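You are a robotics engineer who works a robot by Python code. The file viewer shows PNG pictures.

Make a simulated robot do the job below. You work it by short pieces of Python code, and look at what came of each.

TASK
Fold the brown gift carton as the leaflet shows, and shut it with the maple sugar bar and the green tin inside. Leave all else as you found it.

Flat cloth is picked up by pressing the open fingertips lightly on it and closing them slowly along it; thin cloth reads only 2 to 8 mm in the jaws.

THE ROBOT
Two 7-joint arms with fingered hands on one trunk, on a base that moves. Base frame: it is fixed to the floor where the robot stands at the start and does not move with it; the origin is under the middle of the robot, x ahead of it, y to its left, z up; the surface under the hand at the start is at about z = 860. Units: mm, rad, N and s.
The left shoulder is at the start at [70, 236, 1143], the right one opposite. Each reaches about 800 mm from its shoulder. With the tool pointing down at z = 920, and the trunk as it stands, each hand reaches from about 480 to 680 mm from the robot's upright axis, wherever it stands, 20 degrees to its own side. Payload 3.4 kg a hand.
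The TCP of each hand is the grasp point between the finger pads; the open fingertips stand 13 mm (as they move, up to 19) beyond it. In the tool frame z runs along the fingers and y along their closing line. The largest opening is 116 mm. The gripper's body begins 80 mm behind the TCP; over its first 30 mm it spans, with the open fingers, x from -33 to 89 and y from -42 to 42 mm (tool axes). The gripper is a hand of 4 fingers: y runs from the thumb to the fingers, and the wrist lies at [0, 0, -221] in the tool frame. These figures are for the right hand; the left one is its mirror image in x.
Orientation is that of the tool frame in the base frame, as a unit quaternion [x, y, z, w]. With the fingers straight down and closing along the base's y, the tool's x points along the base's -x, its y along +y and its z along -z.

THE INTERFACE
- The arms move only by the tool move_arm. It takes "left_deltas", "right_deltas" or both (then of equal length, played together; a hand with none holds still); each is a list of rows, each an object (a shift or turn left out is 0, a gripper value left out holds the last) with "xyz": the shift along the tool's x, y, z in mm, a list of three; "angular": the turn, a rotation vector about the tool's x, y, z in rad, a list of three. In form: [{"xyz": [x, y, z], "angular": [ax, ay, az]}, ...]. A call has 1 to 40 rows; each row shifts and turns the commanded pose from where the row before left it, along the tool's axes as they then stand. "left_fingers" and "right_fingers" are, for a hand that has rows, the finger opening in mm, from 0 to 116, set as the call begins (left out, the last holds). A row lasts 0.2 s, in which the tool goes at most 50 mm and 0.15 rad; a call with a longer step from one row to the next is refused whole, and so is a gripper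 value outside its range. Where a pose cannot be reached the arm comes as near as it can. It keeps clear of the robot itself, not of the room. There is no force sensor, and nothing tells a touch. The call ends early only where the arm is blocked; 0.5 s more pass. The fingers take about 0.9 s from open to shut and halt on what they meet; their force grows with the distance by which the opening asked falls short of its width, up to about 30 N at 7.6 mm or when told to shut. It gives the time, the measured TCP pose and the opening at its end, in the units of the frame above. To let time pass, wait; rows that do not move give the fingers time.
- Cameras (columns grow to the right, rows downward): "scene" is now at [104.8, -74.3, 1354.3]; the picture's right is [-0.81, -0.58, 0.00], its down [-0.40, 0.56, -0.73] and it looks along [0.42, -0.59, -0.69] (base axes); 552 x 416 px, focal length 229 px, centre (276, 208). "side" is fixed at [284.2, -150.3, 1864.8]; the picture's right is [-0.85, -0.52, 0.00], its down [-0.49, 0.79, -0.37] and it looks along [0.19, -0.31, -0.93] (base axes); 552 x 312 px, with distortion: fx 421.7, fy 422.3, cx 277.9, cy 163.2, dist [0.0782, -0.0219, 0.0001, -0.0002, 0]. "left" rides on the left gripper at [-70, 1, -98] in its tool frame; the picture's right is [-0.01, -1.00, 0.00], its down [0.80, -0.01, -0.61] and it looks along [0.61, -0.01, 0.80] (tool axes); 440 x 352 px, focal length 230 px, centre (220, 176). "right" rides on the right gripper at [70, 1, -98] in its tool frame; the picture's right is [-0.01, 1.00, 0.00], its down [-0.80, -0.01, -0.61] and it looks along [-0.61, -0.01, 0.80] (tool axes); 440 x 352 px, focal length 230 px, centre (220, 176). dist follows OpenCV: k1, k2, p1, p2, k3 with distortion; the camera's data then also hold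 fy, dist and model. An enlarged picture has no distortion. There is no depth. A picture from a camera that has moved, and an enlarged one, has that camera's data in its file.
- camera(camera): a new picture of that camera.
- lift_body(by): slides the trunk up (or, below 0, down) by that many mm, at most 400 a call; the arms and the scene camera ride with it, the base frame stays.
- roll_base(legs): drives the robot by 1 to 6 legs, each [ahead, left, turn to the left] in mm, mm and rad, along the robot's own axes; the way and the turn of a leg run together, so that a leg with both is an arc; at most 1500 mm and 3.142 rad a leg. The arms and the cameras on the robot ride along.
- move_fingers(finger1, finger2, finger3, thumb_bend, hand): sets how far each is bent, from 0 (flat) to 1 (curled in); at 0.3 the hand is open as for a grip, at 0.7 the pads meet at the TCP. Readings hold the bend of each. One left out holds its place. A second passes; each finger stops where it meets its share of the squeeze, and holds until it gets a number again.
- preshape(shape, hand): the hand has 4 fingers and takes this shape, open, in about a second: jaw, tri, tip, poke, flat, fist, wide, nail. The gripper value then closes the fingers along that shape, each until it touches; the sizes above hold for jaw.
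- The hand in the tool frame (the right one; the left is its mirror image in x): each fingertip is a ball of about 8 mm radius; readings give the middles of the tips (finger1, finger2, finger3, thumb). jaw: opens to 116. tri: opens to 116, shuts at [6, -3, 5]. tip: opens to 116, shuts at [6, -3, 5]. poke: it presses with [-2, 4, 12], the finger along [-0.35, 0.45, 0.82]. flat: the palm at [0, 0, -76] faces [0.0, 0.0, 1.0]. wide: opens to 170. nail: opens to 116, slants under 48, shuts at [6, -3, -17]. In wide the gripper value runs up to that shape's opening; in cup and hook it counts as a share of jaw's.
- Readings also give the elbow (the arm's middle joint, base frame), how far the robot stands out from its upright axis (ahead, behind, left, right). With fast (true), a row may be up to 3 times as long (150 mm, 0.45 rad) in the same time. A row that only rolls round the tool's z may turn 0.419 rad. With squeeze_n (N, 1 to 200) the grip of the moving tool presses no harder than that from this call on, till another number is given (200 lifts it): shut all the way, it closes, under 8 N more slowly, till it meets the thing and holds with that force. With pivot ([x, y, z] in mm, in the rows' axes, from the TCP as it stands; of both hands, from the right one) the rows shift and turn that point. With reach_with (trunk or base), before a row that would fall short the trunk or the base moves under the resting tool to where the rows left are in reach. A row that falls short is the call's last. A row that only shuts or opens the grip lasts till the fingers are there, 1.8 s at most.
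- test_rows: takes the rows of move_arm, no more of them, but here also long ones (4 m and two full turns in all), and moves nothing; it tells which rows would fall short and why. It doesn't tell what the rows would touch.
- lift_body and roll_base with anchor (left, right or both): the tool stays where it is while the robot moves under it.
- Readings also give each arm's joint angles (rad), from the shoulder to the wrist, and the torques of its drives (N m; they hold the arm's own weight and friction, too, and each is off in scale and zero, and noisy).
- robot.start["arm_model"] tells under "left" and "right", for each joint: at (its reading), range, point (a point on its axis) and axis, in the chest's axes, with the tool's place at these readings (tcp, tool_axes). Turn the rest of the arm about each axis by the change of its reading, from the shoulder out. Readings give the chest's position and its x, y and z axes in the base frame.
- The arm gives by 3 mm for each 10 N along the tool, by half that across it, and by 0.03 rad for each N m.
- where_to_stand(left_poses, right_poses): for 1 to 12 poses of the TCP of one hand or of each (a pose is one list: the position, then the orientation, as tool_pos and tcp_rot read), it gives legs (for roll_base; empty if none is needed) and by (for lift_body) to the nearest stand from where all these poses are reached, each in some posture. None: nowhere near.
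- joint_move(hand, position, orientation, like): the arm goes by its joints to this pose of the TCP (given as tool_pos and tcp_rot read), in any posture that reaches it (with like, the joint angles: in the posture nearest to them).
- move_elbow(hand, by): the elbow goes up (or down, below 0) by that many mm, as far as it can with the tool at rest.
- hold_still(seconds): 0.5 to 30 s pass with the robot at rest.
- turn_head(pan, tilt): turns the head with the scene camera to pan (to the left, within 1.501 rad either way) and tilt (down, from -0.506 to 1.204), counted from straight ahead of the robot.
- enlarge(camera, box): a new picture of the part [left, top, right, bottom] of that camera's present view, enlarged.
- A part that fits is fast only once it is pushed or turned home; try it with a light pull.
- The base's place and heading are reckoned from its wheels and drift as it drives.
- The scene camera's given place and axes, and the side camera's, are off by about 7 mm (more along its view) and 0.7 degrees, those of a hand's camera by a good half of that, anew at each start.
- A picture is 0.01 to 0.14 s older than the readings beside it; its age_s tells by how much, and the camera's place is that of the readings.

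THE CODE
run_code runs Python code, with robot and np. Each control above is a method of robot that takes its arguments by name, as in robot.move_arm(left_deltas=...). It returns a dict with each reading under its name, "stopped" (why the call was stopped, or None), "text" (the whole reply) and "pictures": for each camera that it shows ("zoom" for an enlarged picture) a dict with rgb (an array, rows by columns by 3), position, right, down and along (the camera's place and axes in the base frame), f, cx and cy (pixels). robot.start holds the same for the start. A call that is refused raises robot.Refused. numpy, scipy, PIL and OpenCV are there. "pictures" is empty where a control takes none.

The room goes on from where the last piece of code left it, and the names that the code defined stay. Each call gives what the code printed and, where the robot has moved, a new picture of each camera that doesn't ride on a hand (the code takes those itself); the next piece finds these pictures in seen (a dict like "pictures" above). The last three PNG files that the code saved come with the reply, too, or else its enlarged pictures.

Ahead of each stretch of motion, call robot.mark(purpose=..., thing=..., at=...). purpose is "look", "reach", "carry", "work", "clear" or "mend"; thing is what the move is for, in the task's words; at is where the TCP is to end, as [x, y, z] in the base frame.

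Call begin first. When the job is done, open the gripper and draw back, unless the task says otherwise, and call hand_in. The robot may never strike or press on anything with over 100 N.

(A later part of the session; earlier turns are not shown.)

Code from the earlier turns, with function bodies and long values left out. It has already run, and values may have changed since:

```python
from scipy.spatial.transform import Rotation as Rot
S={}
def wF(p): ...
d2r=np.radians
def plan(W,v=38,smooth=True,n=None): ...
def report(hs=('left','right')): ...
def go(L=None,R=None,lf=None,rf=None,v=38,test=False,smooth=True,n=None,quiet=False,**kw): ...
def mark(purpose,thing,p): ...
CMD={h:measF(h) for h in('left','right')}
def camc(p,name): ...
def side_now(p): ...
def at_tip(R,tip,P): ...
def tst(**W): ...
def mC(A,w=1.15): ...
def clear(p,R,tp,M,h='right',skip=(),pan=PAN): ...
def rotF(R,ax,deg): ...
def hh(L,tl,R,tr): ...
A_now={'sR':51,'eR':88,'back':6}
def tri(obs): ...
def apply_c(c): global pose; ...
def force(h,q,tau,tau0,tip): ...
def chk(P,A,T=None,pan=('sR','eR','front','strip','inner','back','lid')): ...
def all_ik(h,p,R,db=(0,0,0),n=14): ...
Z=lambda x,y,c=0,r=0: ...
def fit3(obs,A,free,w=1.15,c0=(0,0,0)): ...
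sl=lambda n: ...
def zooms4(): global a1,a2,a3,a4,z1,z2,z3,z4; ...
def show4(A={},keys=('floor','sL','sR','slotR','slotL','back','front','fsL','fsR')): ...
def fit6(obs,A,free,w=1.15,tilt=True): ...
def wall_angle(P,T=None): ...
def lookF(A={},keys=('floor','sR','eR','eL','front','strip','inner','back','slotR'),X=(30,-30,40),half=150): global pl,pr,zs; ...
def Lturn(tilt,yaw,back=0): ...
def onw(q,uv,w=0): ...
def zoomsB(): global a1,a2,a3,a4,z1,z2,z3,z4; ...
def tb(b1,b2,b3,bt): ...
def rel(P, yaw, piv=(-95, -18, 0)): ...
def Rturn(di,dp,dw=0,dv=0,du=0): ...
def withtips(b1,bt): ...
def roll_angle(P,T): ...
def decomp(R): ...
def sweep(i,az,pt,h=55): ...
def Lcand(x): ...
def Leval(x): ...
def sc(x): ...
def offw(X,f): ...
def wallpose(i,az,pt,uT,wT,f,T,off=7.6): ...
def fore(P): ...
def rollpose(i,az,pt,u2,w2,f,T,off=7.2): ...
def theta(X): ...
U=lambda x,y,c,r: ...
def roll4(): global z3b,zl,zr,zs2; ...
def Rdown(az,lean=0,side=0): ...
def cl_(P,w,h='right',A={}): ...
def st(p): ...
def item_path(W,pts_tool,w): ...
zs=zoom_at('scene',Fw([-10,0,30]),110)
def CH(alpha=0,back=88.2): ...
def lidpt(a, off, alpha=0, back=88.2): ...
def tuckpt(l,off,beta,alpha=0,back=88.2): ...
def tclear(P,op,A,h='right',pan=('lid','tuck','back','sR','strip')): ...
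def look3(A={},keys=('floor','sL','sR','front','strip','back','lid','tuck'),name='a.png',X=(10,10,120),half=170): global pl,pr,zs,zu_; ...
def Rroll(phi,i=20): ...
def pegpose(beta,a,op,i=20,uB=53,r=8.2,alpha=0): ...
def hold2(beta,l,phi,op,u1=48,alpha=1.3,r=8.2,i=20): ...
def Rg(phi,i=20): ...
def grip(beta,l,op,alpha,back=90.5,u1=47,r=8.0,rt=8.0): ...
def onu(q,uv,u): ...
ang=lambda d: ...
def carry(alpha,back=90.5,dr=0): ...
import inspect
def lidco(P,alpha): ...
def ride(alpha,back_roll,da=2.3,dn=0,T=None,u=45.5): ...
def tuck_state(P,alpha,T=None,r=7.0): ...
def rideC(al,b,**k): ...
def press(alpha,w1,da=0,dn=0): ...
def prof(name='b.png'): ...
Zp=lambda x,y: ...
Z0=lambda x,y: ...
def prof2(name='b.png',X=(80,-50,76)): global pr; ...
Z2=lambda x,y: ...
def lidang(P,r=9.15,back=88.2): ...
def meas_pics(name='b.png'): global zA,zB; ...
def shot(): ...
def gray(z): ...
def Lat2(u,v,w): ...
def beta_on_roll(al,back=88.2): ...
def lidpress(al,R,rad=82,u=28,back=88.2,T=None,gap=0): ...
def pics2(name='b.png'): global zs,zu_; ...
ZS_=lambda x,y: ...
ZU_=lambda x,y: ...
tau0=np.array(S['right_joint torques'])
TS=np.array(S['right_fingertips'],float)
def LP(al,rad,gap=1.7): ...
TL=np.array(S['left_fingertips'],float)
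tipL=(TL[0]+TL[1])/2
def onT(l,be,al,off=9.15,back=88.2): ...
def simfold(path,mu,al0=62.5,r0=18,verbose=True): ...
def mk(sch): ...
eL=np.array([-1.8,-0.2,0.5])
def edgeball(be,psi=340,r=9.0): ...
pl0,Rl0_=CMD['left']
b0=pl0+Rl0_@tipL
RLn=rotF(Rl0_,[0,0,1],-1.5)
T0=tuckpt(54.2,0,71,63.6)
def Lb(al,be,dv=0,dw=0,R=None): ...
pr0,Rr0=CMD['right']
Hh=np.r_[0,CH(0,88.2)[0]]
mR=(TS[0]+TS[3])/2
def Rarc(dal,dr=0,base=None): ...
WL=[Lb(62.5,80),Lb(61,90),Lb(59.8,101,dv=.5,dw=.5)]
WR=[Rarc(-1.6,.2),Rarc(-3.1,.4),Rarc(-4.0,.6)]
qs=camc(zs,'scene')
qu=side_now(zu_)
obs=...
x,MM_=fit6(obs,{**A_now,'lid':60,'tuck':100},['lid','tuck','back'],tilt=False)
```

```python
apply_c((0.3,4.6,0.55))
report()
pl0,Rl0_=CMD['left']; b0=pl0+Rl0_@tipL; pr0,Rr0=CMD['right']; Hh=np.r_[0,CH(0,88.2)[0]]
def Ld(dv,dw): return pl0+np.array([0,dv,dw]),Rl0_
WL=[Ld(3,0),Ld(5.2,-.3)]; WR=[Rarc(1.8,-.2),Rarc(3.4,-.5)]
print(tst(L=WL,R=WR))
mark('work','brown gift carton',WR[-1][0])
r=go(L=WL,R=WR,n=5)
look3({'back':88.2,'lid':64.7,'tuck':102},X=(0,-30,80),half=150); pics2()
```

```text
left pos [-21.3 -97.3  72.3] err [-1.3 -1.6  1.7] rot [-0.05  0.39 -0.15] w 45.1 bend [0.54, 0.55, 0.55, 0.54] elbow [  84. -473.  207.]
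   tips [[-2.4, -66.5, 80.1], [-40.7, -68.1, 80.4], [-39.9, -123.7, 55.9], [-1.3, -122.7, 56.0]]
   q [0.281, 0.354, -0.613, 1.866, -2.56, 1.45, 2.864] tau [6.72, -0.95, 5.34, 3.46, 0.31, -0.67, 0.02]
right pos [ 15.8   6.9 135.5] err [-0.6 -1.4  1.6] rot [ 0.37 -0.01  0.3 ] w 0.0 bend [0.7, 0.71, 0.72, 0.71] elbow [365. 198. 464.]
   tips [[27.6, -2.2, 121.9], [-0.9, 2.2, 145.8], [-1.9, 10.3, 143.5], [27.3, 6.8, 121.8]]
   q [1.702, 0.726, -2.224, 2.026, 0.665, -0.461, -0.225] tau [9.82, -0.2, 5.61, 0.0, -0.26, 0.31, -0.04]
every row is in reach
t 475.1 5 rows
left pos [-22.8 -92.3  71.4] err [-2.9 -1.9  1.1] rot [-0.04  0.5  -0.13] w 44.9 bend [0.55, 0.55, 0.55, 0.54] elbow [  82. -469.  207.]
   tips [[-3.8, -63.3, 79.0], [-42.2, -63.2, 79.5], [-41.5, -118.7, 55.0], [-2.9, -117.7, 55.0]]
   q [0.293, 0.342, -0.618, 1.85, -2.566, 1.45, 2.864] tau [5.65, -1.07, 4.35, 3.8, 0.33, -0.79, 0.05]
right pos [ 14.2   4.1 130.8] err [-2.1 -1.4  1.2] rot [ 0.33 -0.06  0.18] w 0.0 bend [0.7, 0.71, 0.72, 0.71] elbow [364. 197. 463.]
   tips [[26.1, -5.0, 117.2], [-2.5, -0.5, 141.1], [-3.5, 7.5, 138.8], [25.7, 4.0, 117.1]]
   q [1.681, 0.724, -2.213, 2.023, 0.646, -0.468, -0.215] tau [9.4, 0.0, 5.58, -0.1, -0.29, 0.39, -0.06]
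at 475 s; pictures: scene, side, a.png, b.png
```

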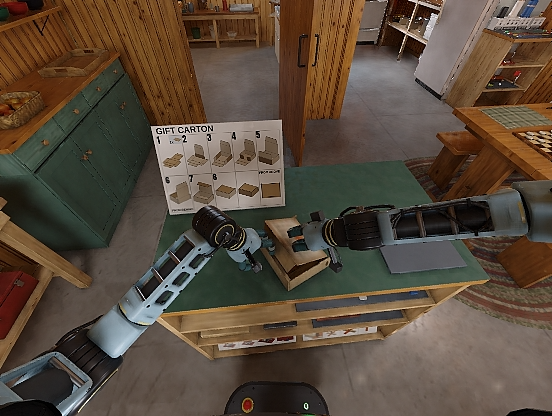

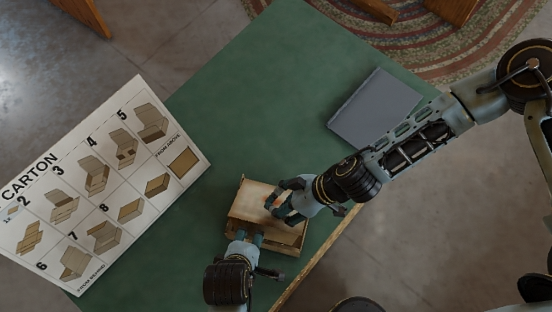

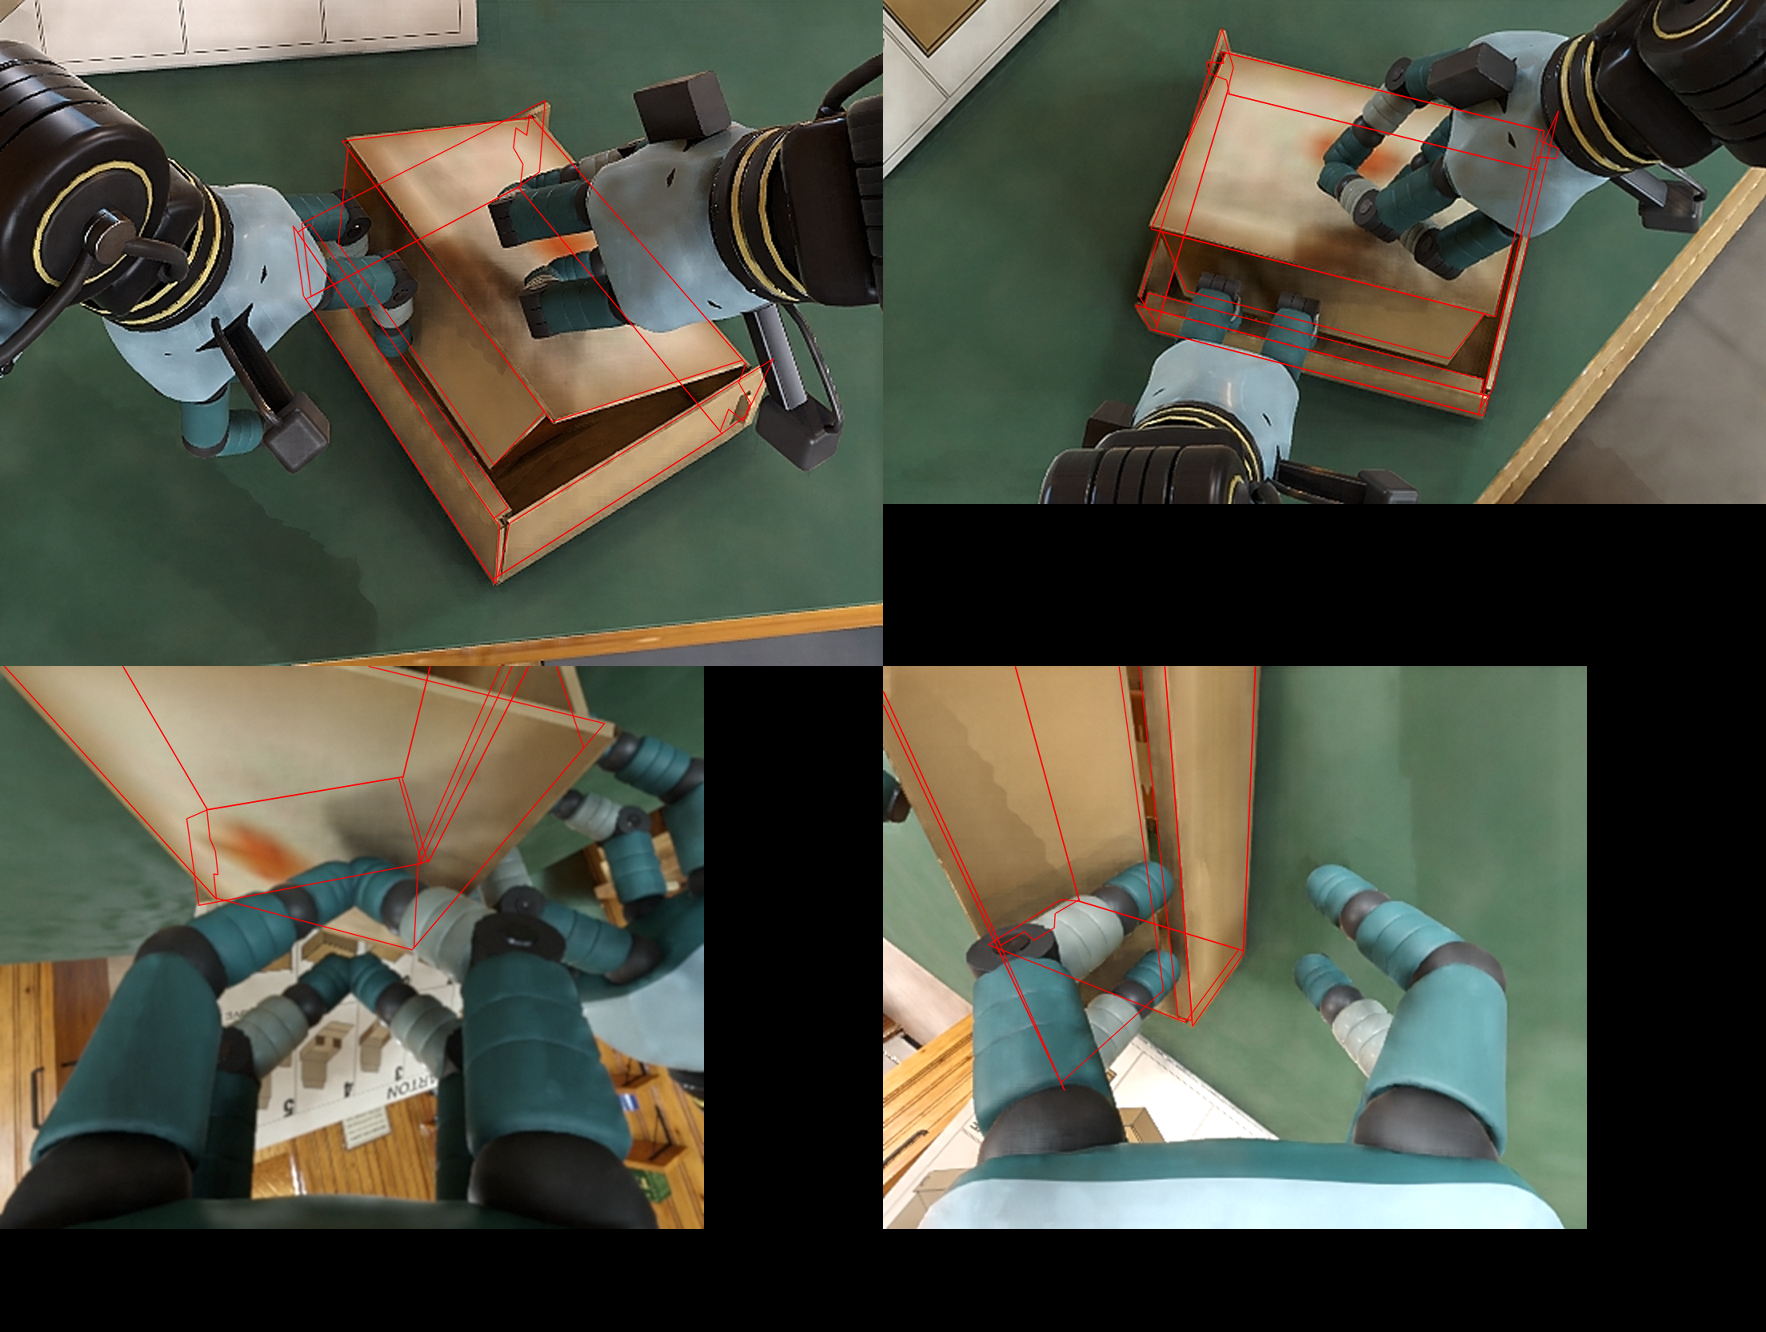

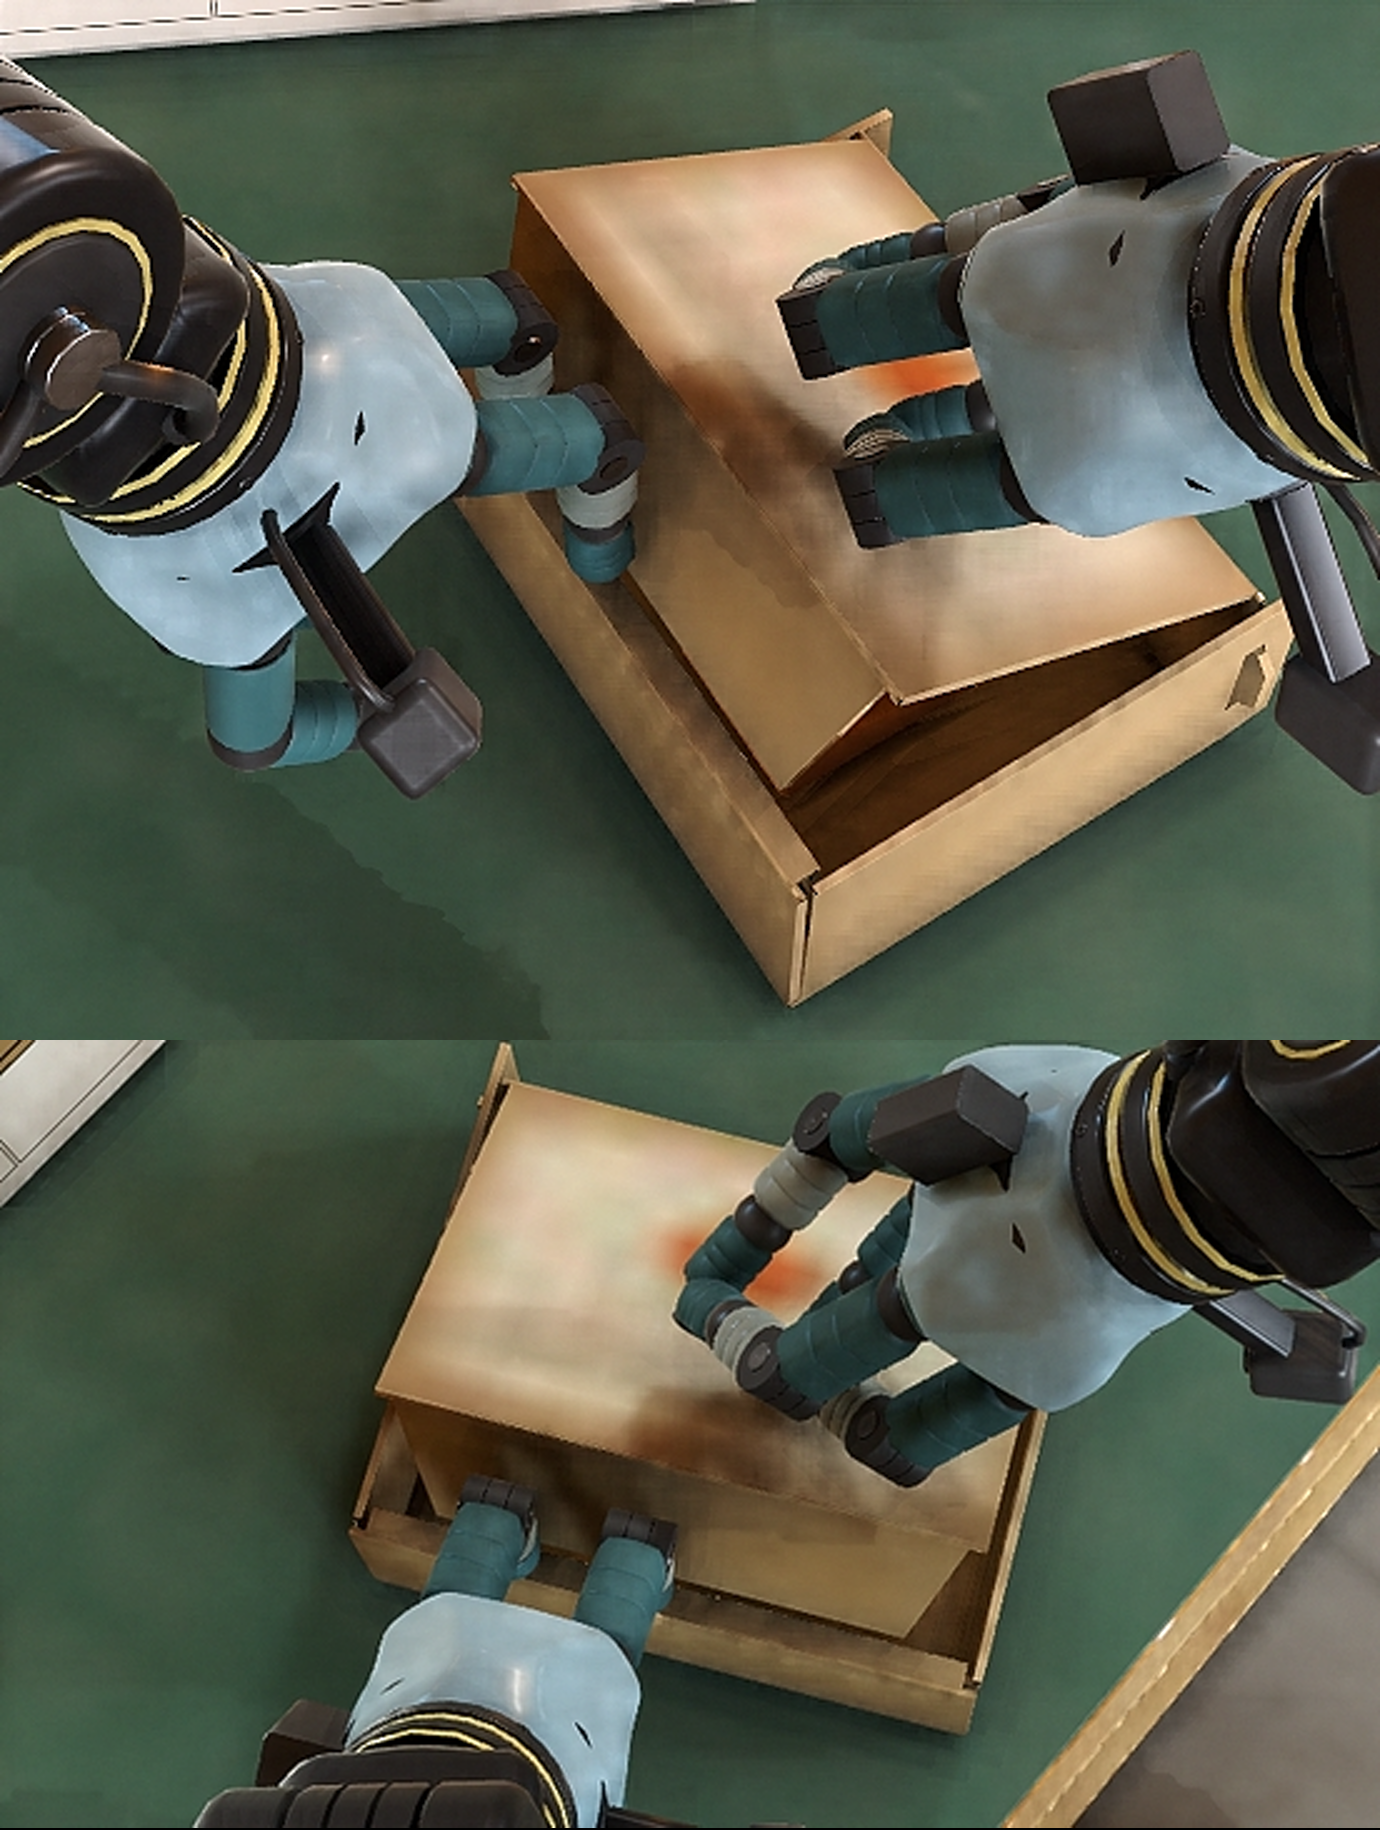

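```python
WL=[Ld(6.2,-.3),Ld(6.6,-.3)]; WR=[Rarc(6.4,-1.1),Rarc(9.8,-1.8)]
print(tst(L=WL,R=WR))
mark('work','brown gift carton',WR[-1][0])
r=go(L=WL,R=WR,n=5)
look3({'back':88.2,'lid':71,'tuck':101},X=(0,-30,80),half=150)
```

```text
every row is in reach
t 476.3 5 rows
left pos [-22.4 -89.5  72.1] err [-2.5 -0.5  1.8] rot [-0.04  0.5  -0.13] w 44.2 bend [0.55, 0.55, 0.55, 0.54] elbow [  83. -465.  208.]
   tips [[-4.1, -60.1, 80.4], [-41.8, -60.4, 80.2], [-41.1, -115.9, 55.7], [-2.5, -114.9, 55.7]]
   q [0.295, 0.337, -0.621, 1.845, -2.569, 1.45, 2.866] tau [6.55, -1.52, 4.76, 4.24, 0.39, -0.92, 0.06]
right pos [ 14.1   0.4 121.8] err [-2.2 -1.1  0.8] rot [ 0.48 -0.07  0.25] w 0.0 bend [0.7, 0.71, 0.72, 0.71] elbow [357. 199. 450.]
   tips [[26.0, -8.7, 108.2], [-2.5, -4.3, 132.1], [-3.6, 3.8, 129.8], [25.6, 0.3, 108.1]]
   q [1.642, 0.716, -2.197, 2.012, 0.609, -0.48, -0.197] tau [9.03, -0.58, 5.49, 0.74, -0.2, 0.31, -0.02]
at 476 s; pictures: scene, side, a.png
```

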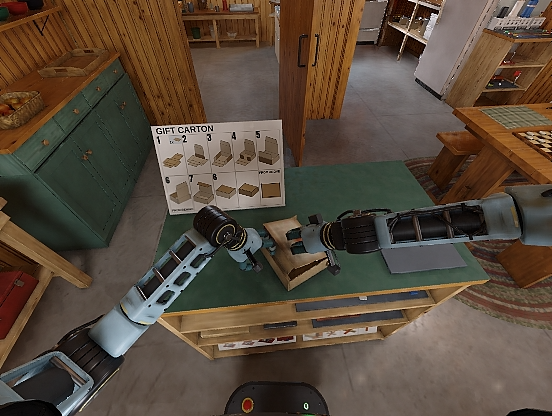

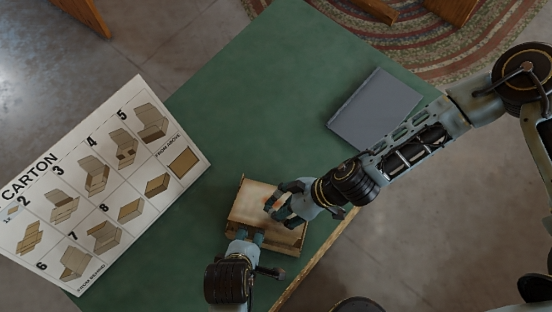

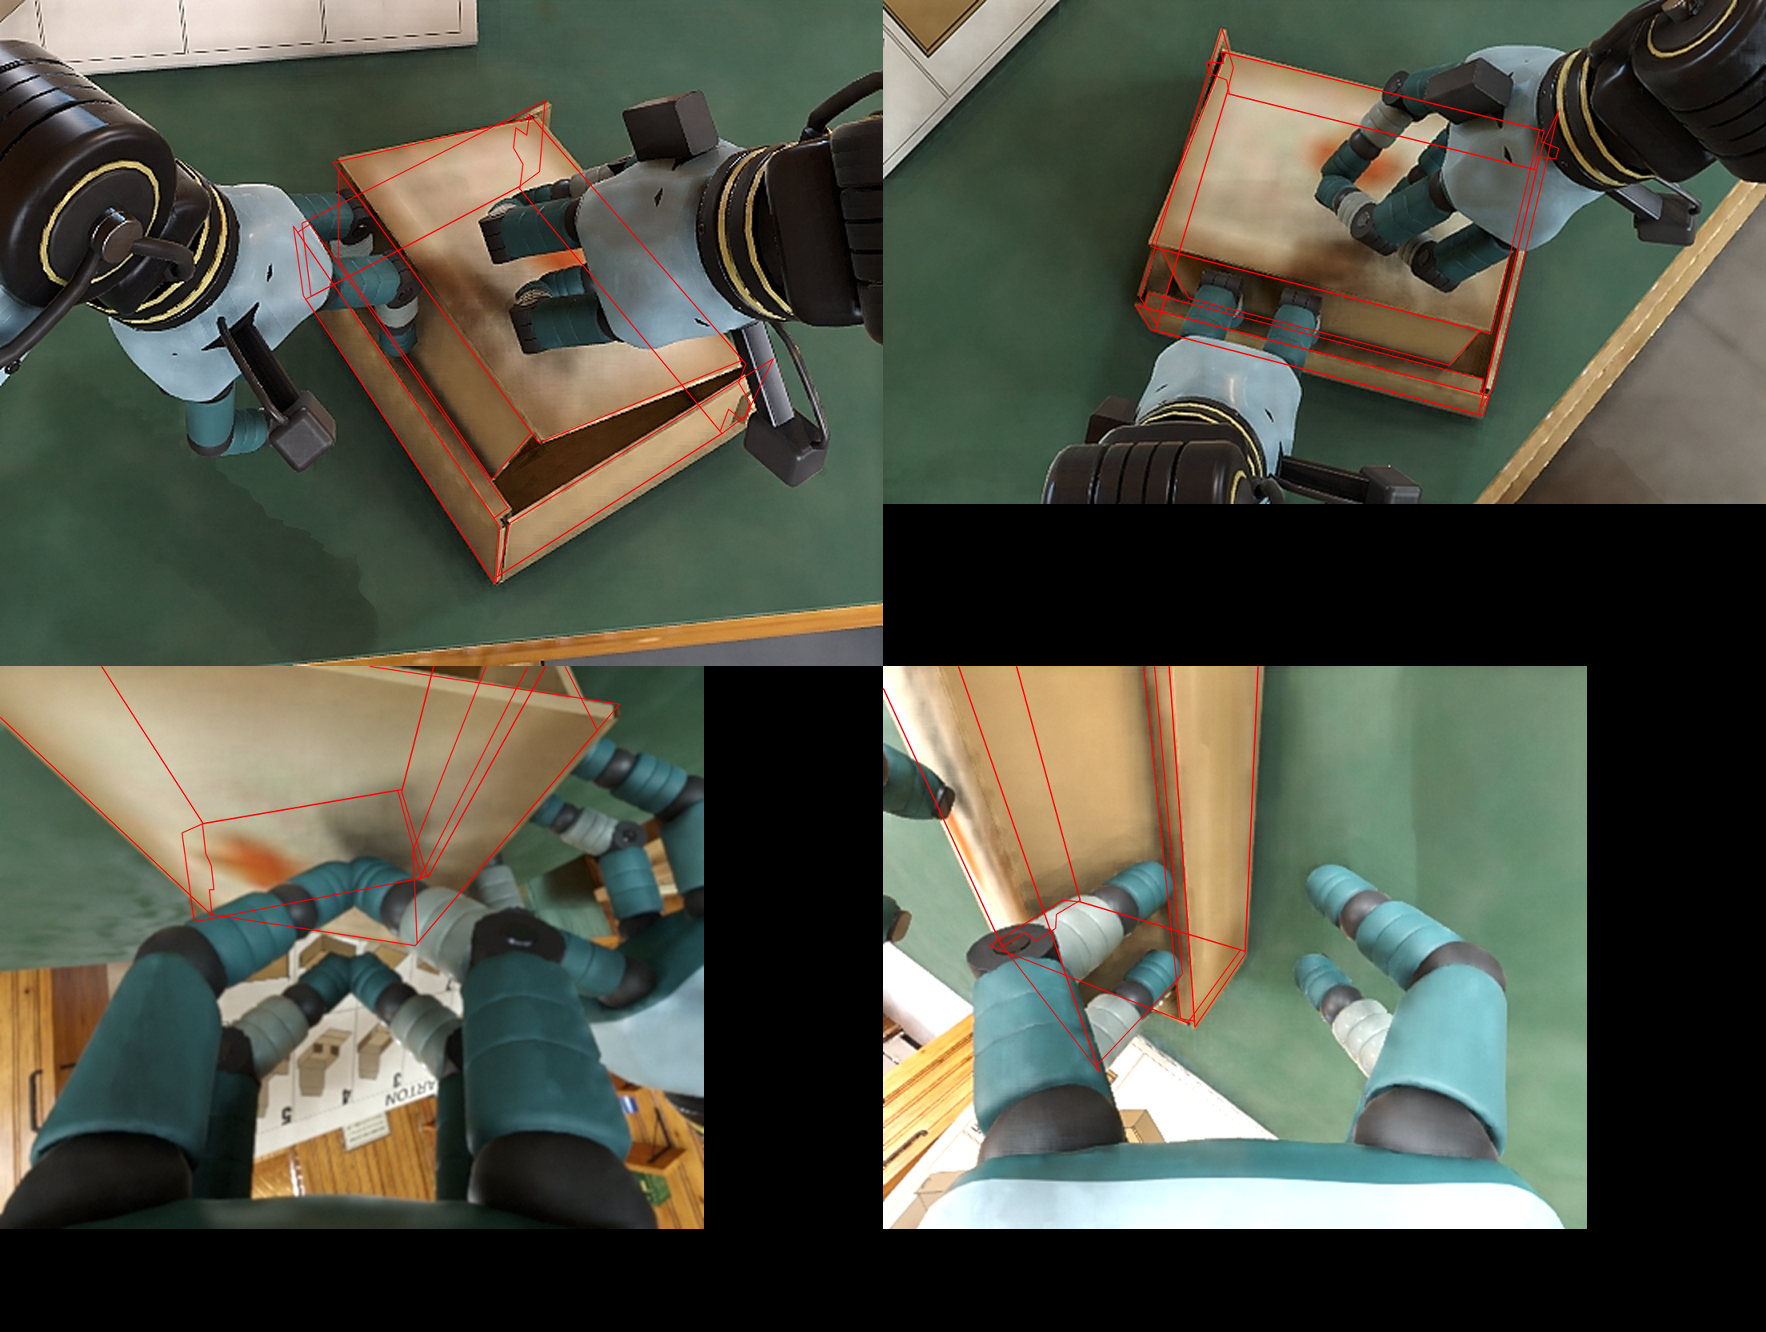

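```python
WR=[Rarc(12,-2.2),Rarc(18,-3.3),Rarc(25,-4.5),Rarc(32.4,-5.6)]
eR=np.array([-2.1,-1.2,1.3])
for P in WR: print((P[0]+eR+TS@P[1].T)[[0,3]].round(1).tolist())
pl1,Rl1_=CMD['left']
WL=[(pl1+np.array([-2,-20,8]),Rl1_),(pl1+np.array([-25,-80,45]),Rl1_)]
print(tst(L=WL,R=WR))
o=plan({'left':WL,'right':WR},n=10)
for a,b in zip(o['left'][0],o['right'][0]):
    al=lidang(b[0]+eR+b[1]@TS[0],10.8)[0]; print(round(al,1),(a[0]+a[1]@tipL).round(0),clear(*a,TL,mC({**A_now,'lid':al,'tuck':95}),'left',pan=['lid','strip']),hh(a,TL,b,TS)[0])
```

```text
[[26.0, -10.6, 105.4], [25.7, -2.6, 105.0]]
[[26.0, -13.2, 97.0], [25.7, -5.2, 96.6]]
[[26.0, -15.2, 87.2], [25.7, -7.2, 86.8]]
[[26.0, -16.1, 76.7], [25.7, -8.1, 76.3]]
every row is in reach
70.6 [-21. -63.  79.] {'lid': (6.1, '1d0.7'), 'strip': (2.9, '1d0.0')} 36.2
72.4 [-22. -71.  82.] {'lid': (12.4, '1d0.6'), 'strip': (7.4, '1d0.0')} 39.7
75.0 [-23. -82.  87.] {'lid': (21.7, '1d0.3'), 'strip': (15.7, '1d0.0')} 45.1
77.7 [-25. -92.  92.] {'lid': (30.8, '1d0.1'), 'strip': (26.1, '1d0.0')} 51.3
80.4 [ -28. -102.   98.] {'lid': (40.3, '1d0.0'), 'strip': (37.1, '1d0.0')} 59.5
83.1 [ -31. -112.  103.] {'lid': (51.7, '1d0.0'), 'strip': (48.3, '1d0.0')} 69.3
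85.8 [ -36. -121.  110.] {'lid': (64.4, '1d0.0'), 'strip': (59.6, '1d0.0')} 79.5
88.5 [ -40. -131.  116.] {'lid': (77.9, '1d0.0'), 'strip': (70.9, '1d0.0')} 89.9
90.4 [ -44. -137.  121.] {'lid': (87.3, '1d0.0'), 'strip': (78.4, '1d0.0')} 96.8
91.3 [ -46. -140.  123.] {'lid': (92.1, '1d0.0'), 'strip': (82.1, '1d0.0')} 100.2
at 476 s; pictures: scene, side
```

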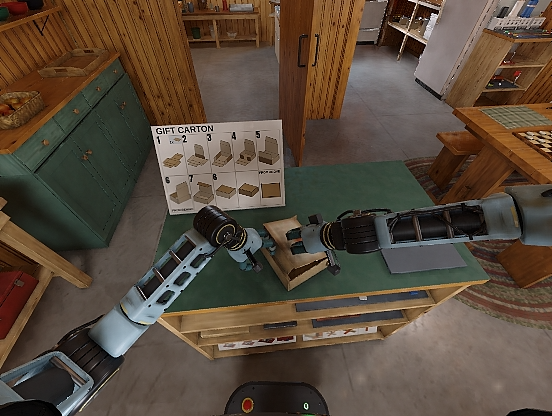

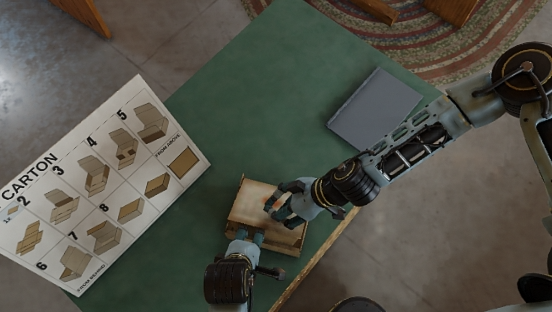

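```python
WR[-1]=Rarc(34,-5.9)
mark('work','brown gift carton',WR[-1][0])
r=go(L=WL,R=WR,n=10)
print(force('right',S['right_joint angles'],S['right_joint torques'],tau0,[19,0,5]))
look3({'back':88.2,'lid':92.5,'tuck':86},X=(0,-10,60),half=140)
```

```text
t 478.9 10 rows
left pos [ -46.2 -170.4  115.5] err [-1.2 -1.4  0.2] rot [-0.05  0.39 -0.15] w 44.8 bend [0.55, 0.55, 0.55, 0.54] elbow [  75. -530.  224.]
   tips [[-27.3, -141.0, 124.9], [-65.6, -141.3, 123.6], [-64.8, -196.8, 99.1], [-26.3, -195.8, 99.2]]
   q [0.19, 0.548, -0.414, 2.084, -2.377, 1.548, 2.822] tau [5.75, 1.76, 5.74, 2.84, 0.28, -0.43, -0.03]
right pos [14.9 -6.2 88.9] err [-1.5 -1.   1.9] rot [ 0.37 -0.01  0.3 ] w 0.0 bend [0.7, 0.71, 0.72, 0.71] elbow [358. 192. 424.]
   tips [[26.7, -15.3, 75.3], [-1.8, -10.9, 99.2], [-2.8, -2.8, 96.9], [26.4, -6.3, 75.2]]
   q [1.506, 0.689, -2.155, 1.944, 0.49, -0.482, -0.157] tau [9.31, -0.16, 5.17, 0.37, -0.25, 0.2, -0.03]
(array([0.6, 0.1, 1.9]), array([-0. ,  0.2, -0.1, -0.1,  0. ,  0. , -0.1]))
at 479 s; pictures: scene, side, a.png
```

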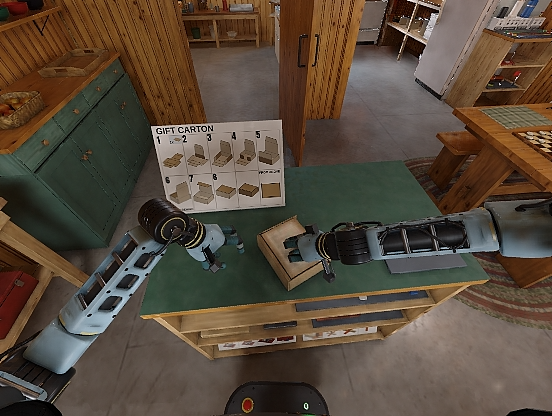

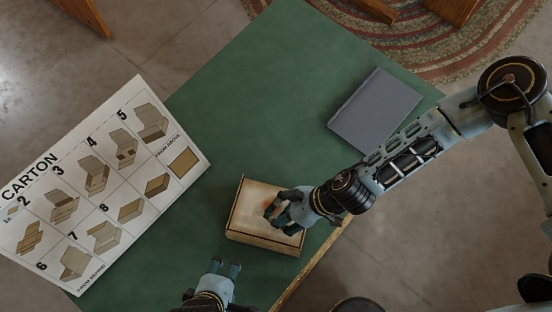

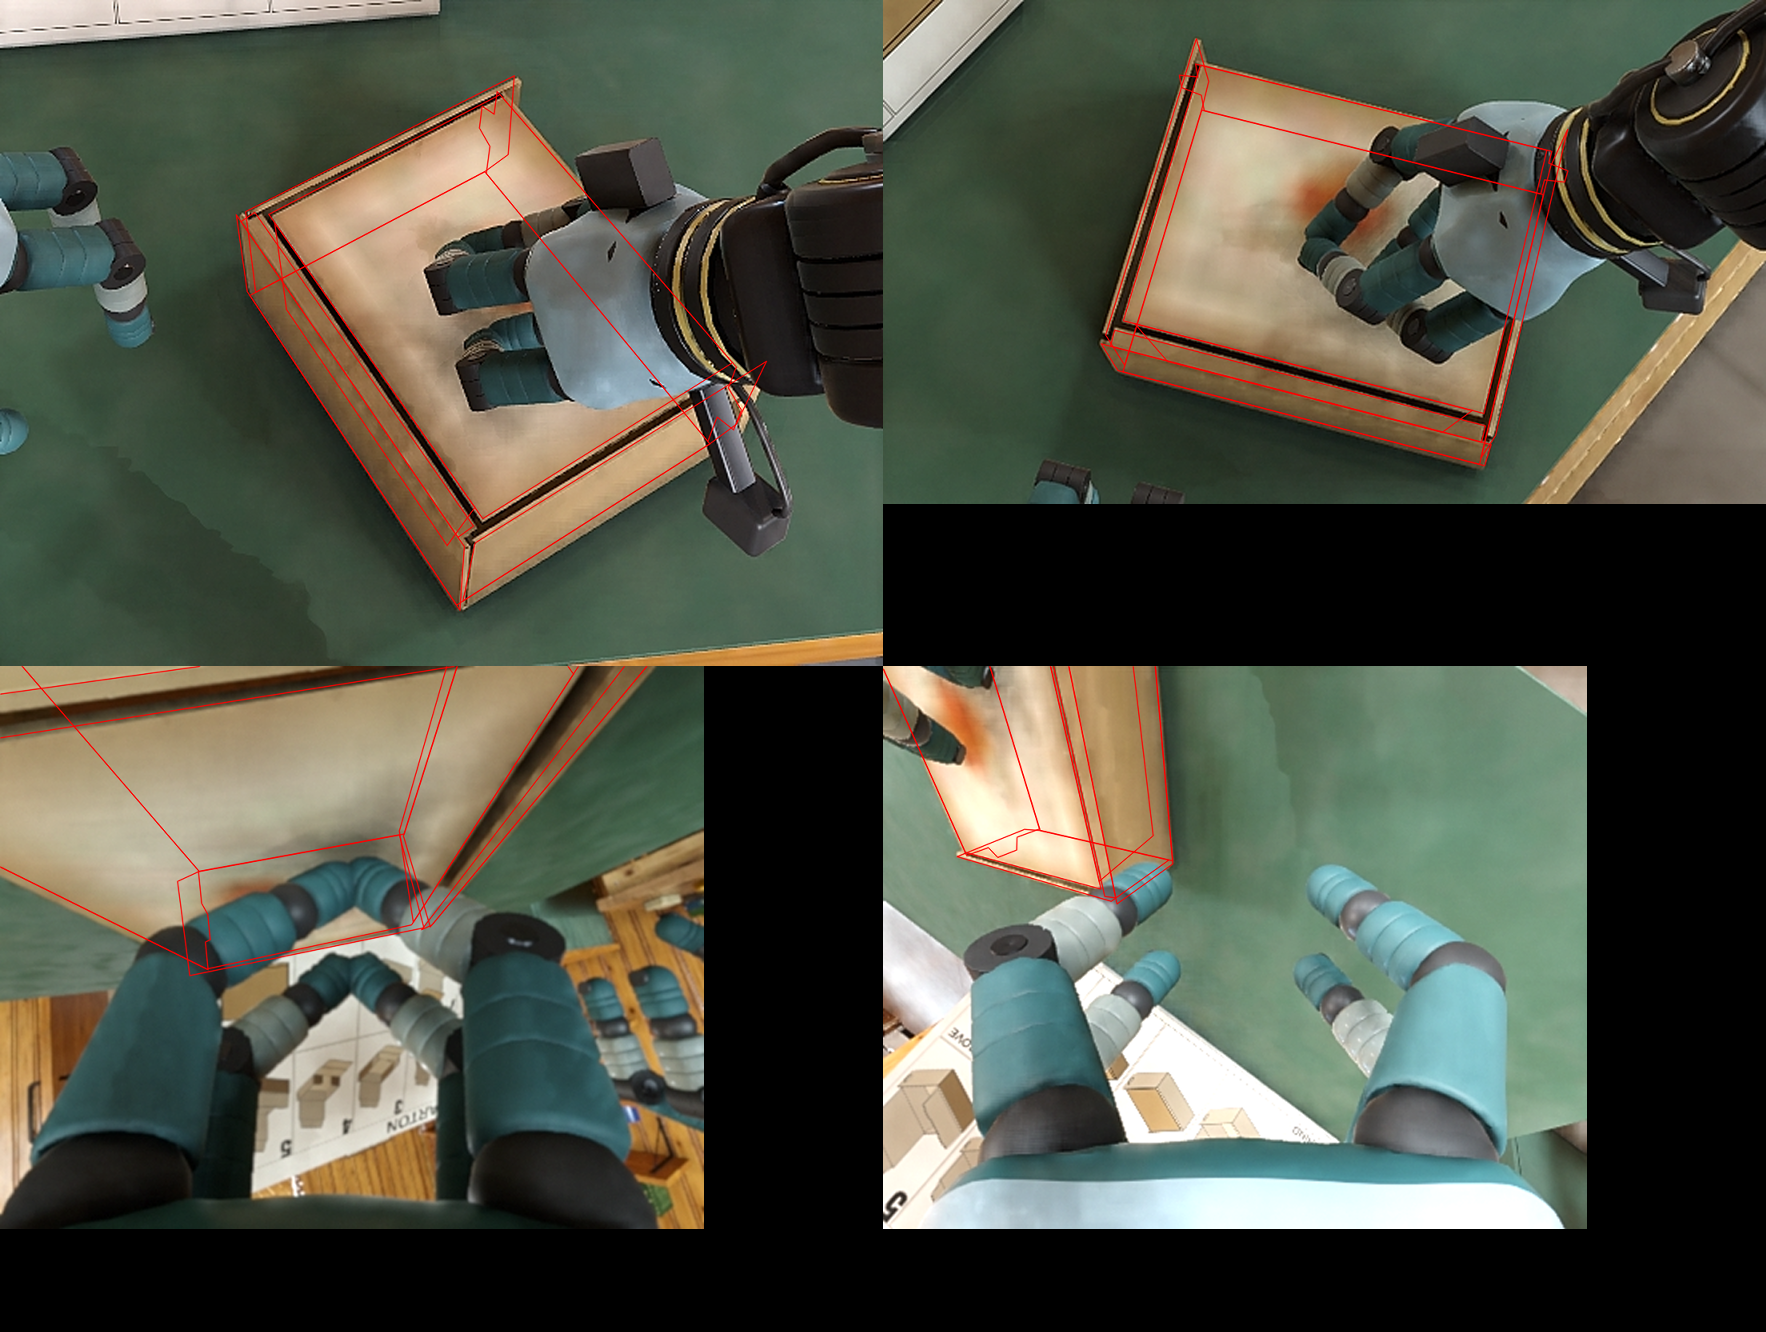

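```python
pics2('c.png')
p,R=CMD['right']; Pn=(p+np.array([0,1.5,18.]),R)
mark('clear','brown gift carton',Pn[0])
r=go(R=[Pn],n=5)
look3({'back':88.2,'lid':91.8,'tuck':86},X=(0,-10,60),half=140); pics2()
```

```text
t 480.5 5 rows
right pos [ 14.5  -5.5 105.5] err [-1.9 -1.8  0.5] rot [ 0.37 -0.01  0.3 ] w 0.0 bend [0.7, 0.71, 0.72, 0.71] elbow [357. 194. 436.]
   tips [[26.3, -14.6, 91.9], [-2.2, -10.1, 115.8], [-3.2, -2.1, 113.5], [26.0, -5.6, 91.8]]
   q [1.567, 0.702, -2.168, 1.983, 0.548, -0.49, -0.176] tau [9.83, 0.58, 5.47, 0.48, -0.3, 0.3, -0.06]
at 480 s; pictures: scene, side, c.png, a.png, b.png
```

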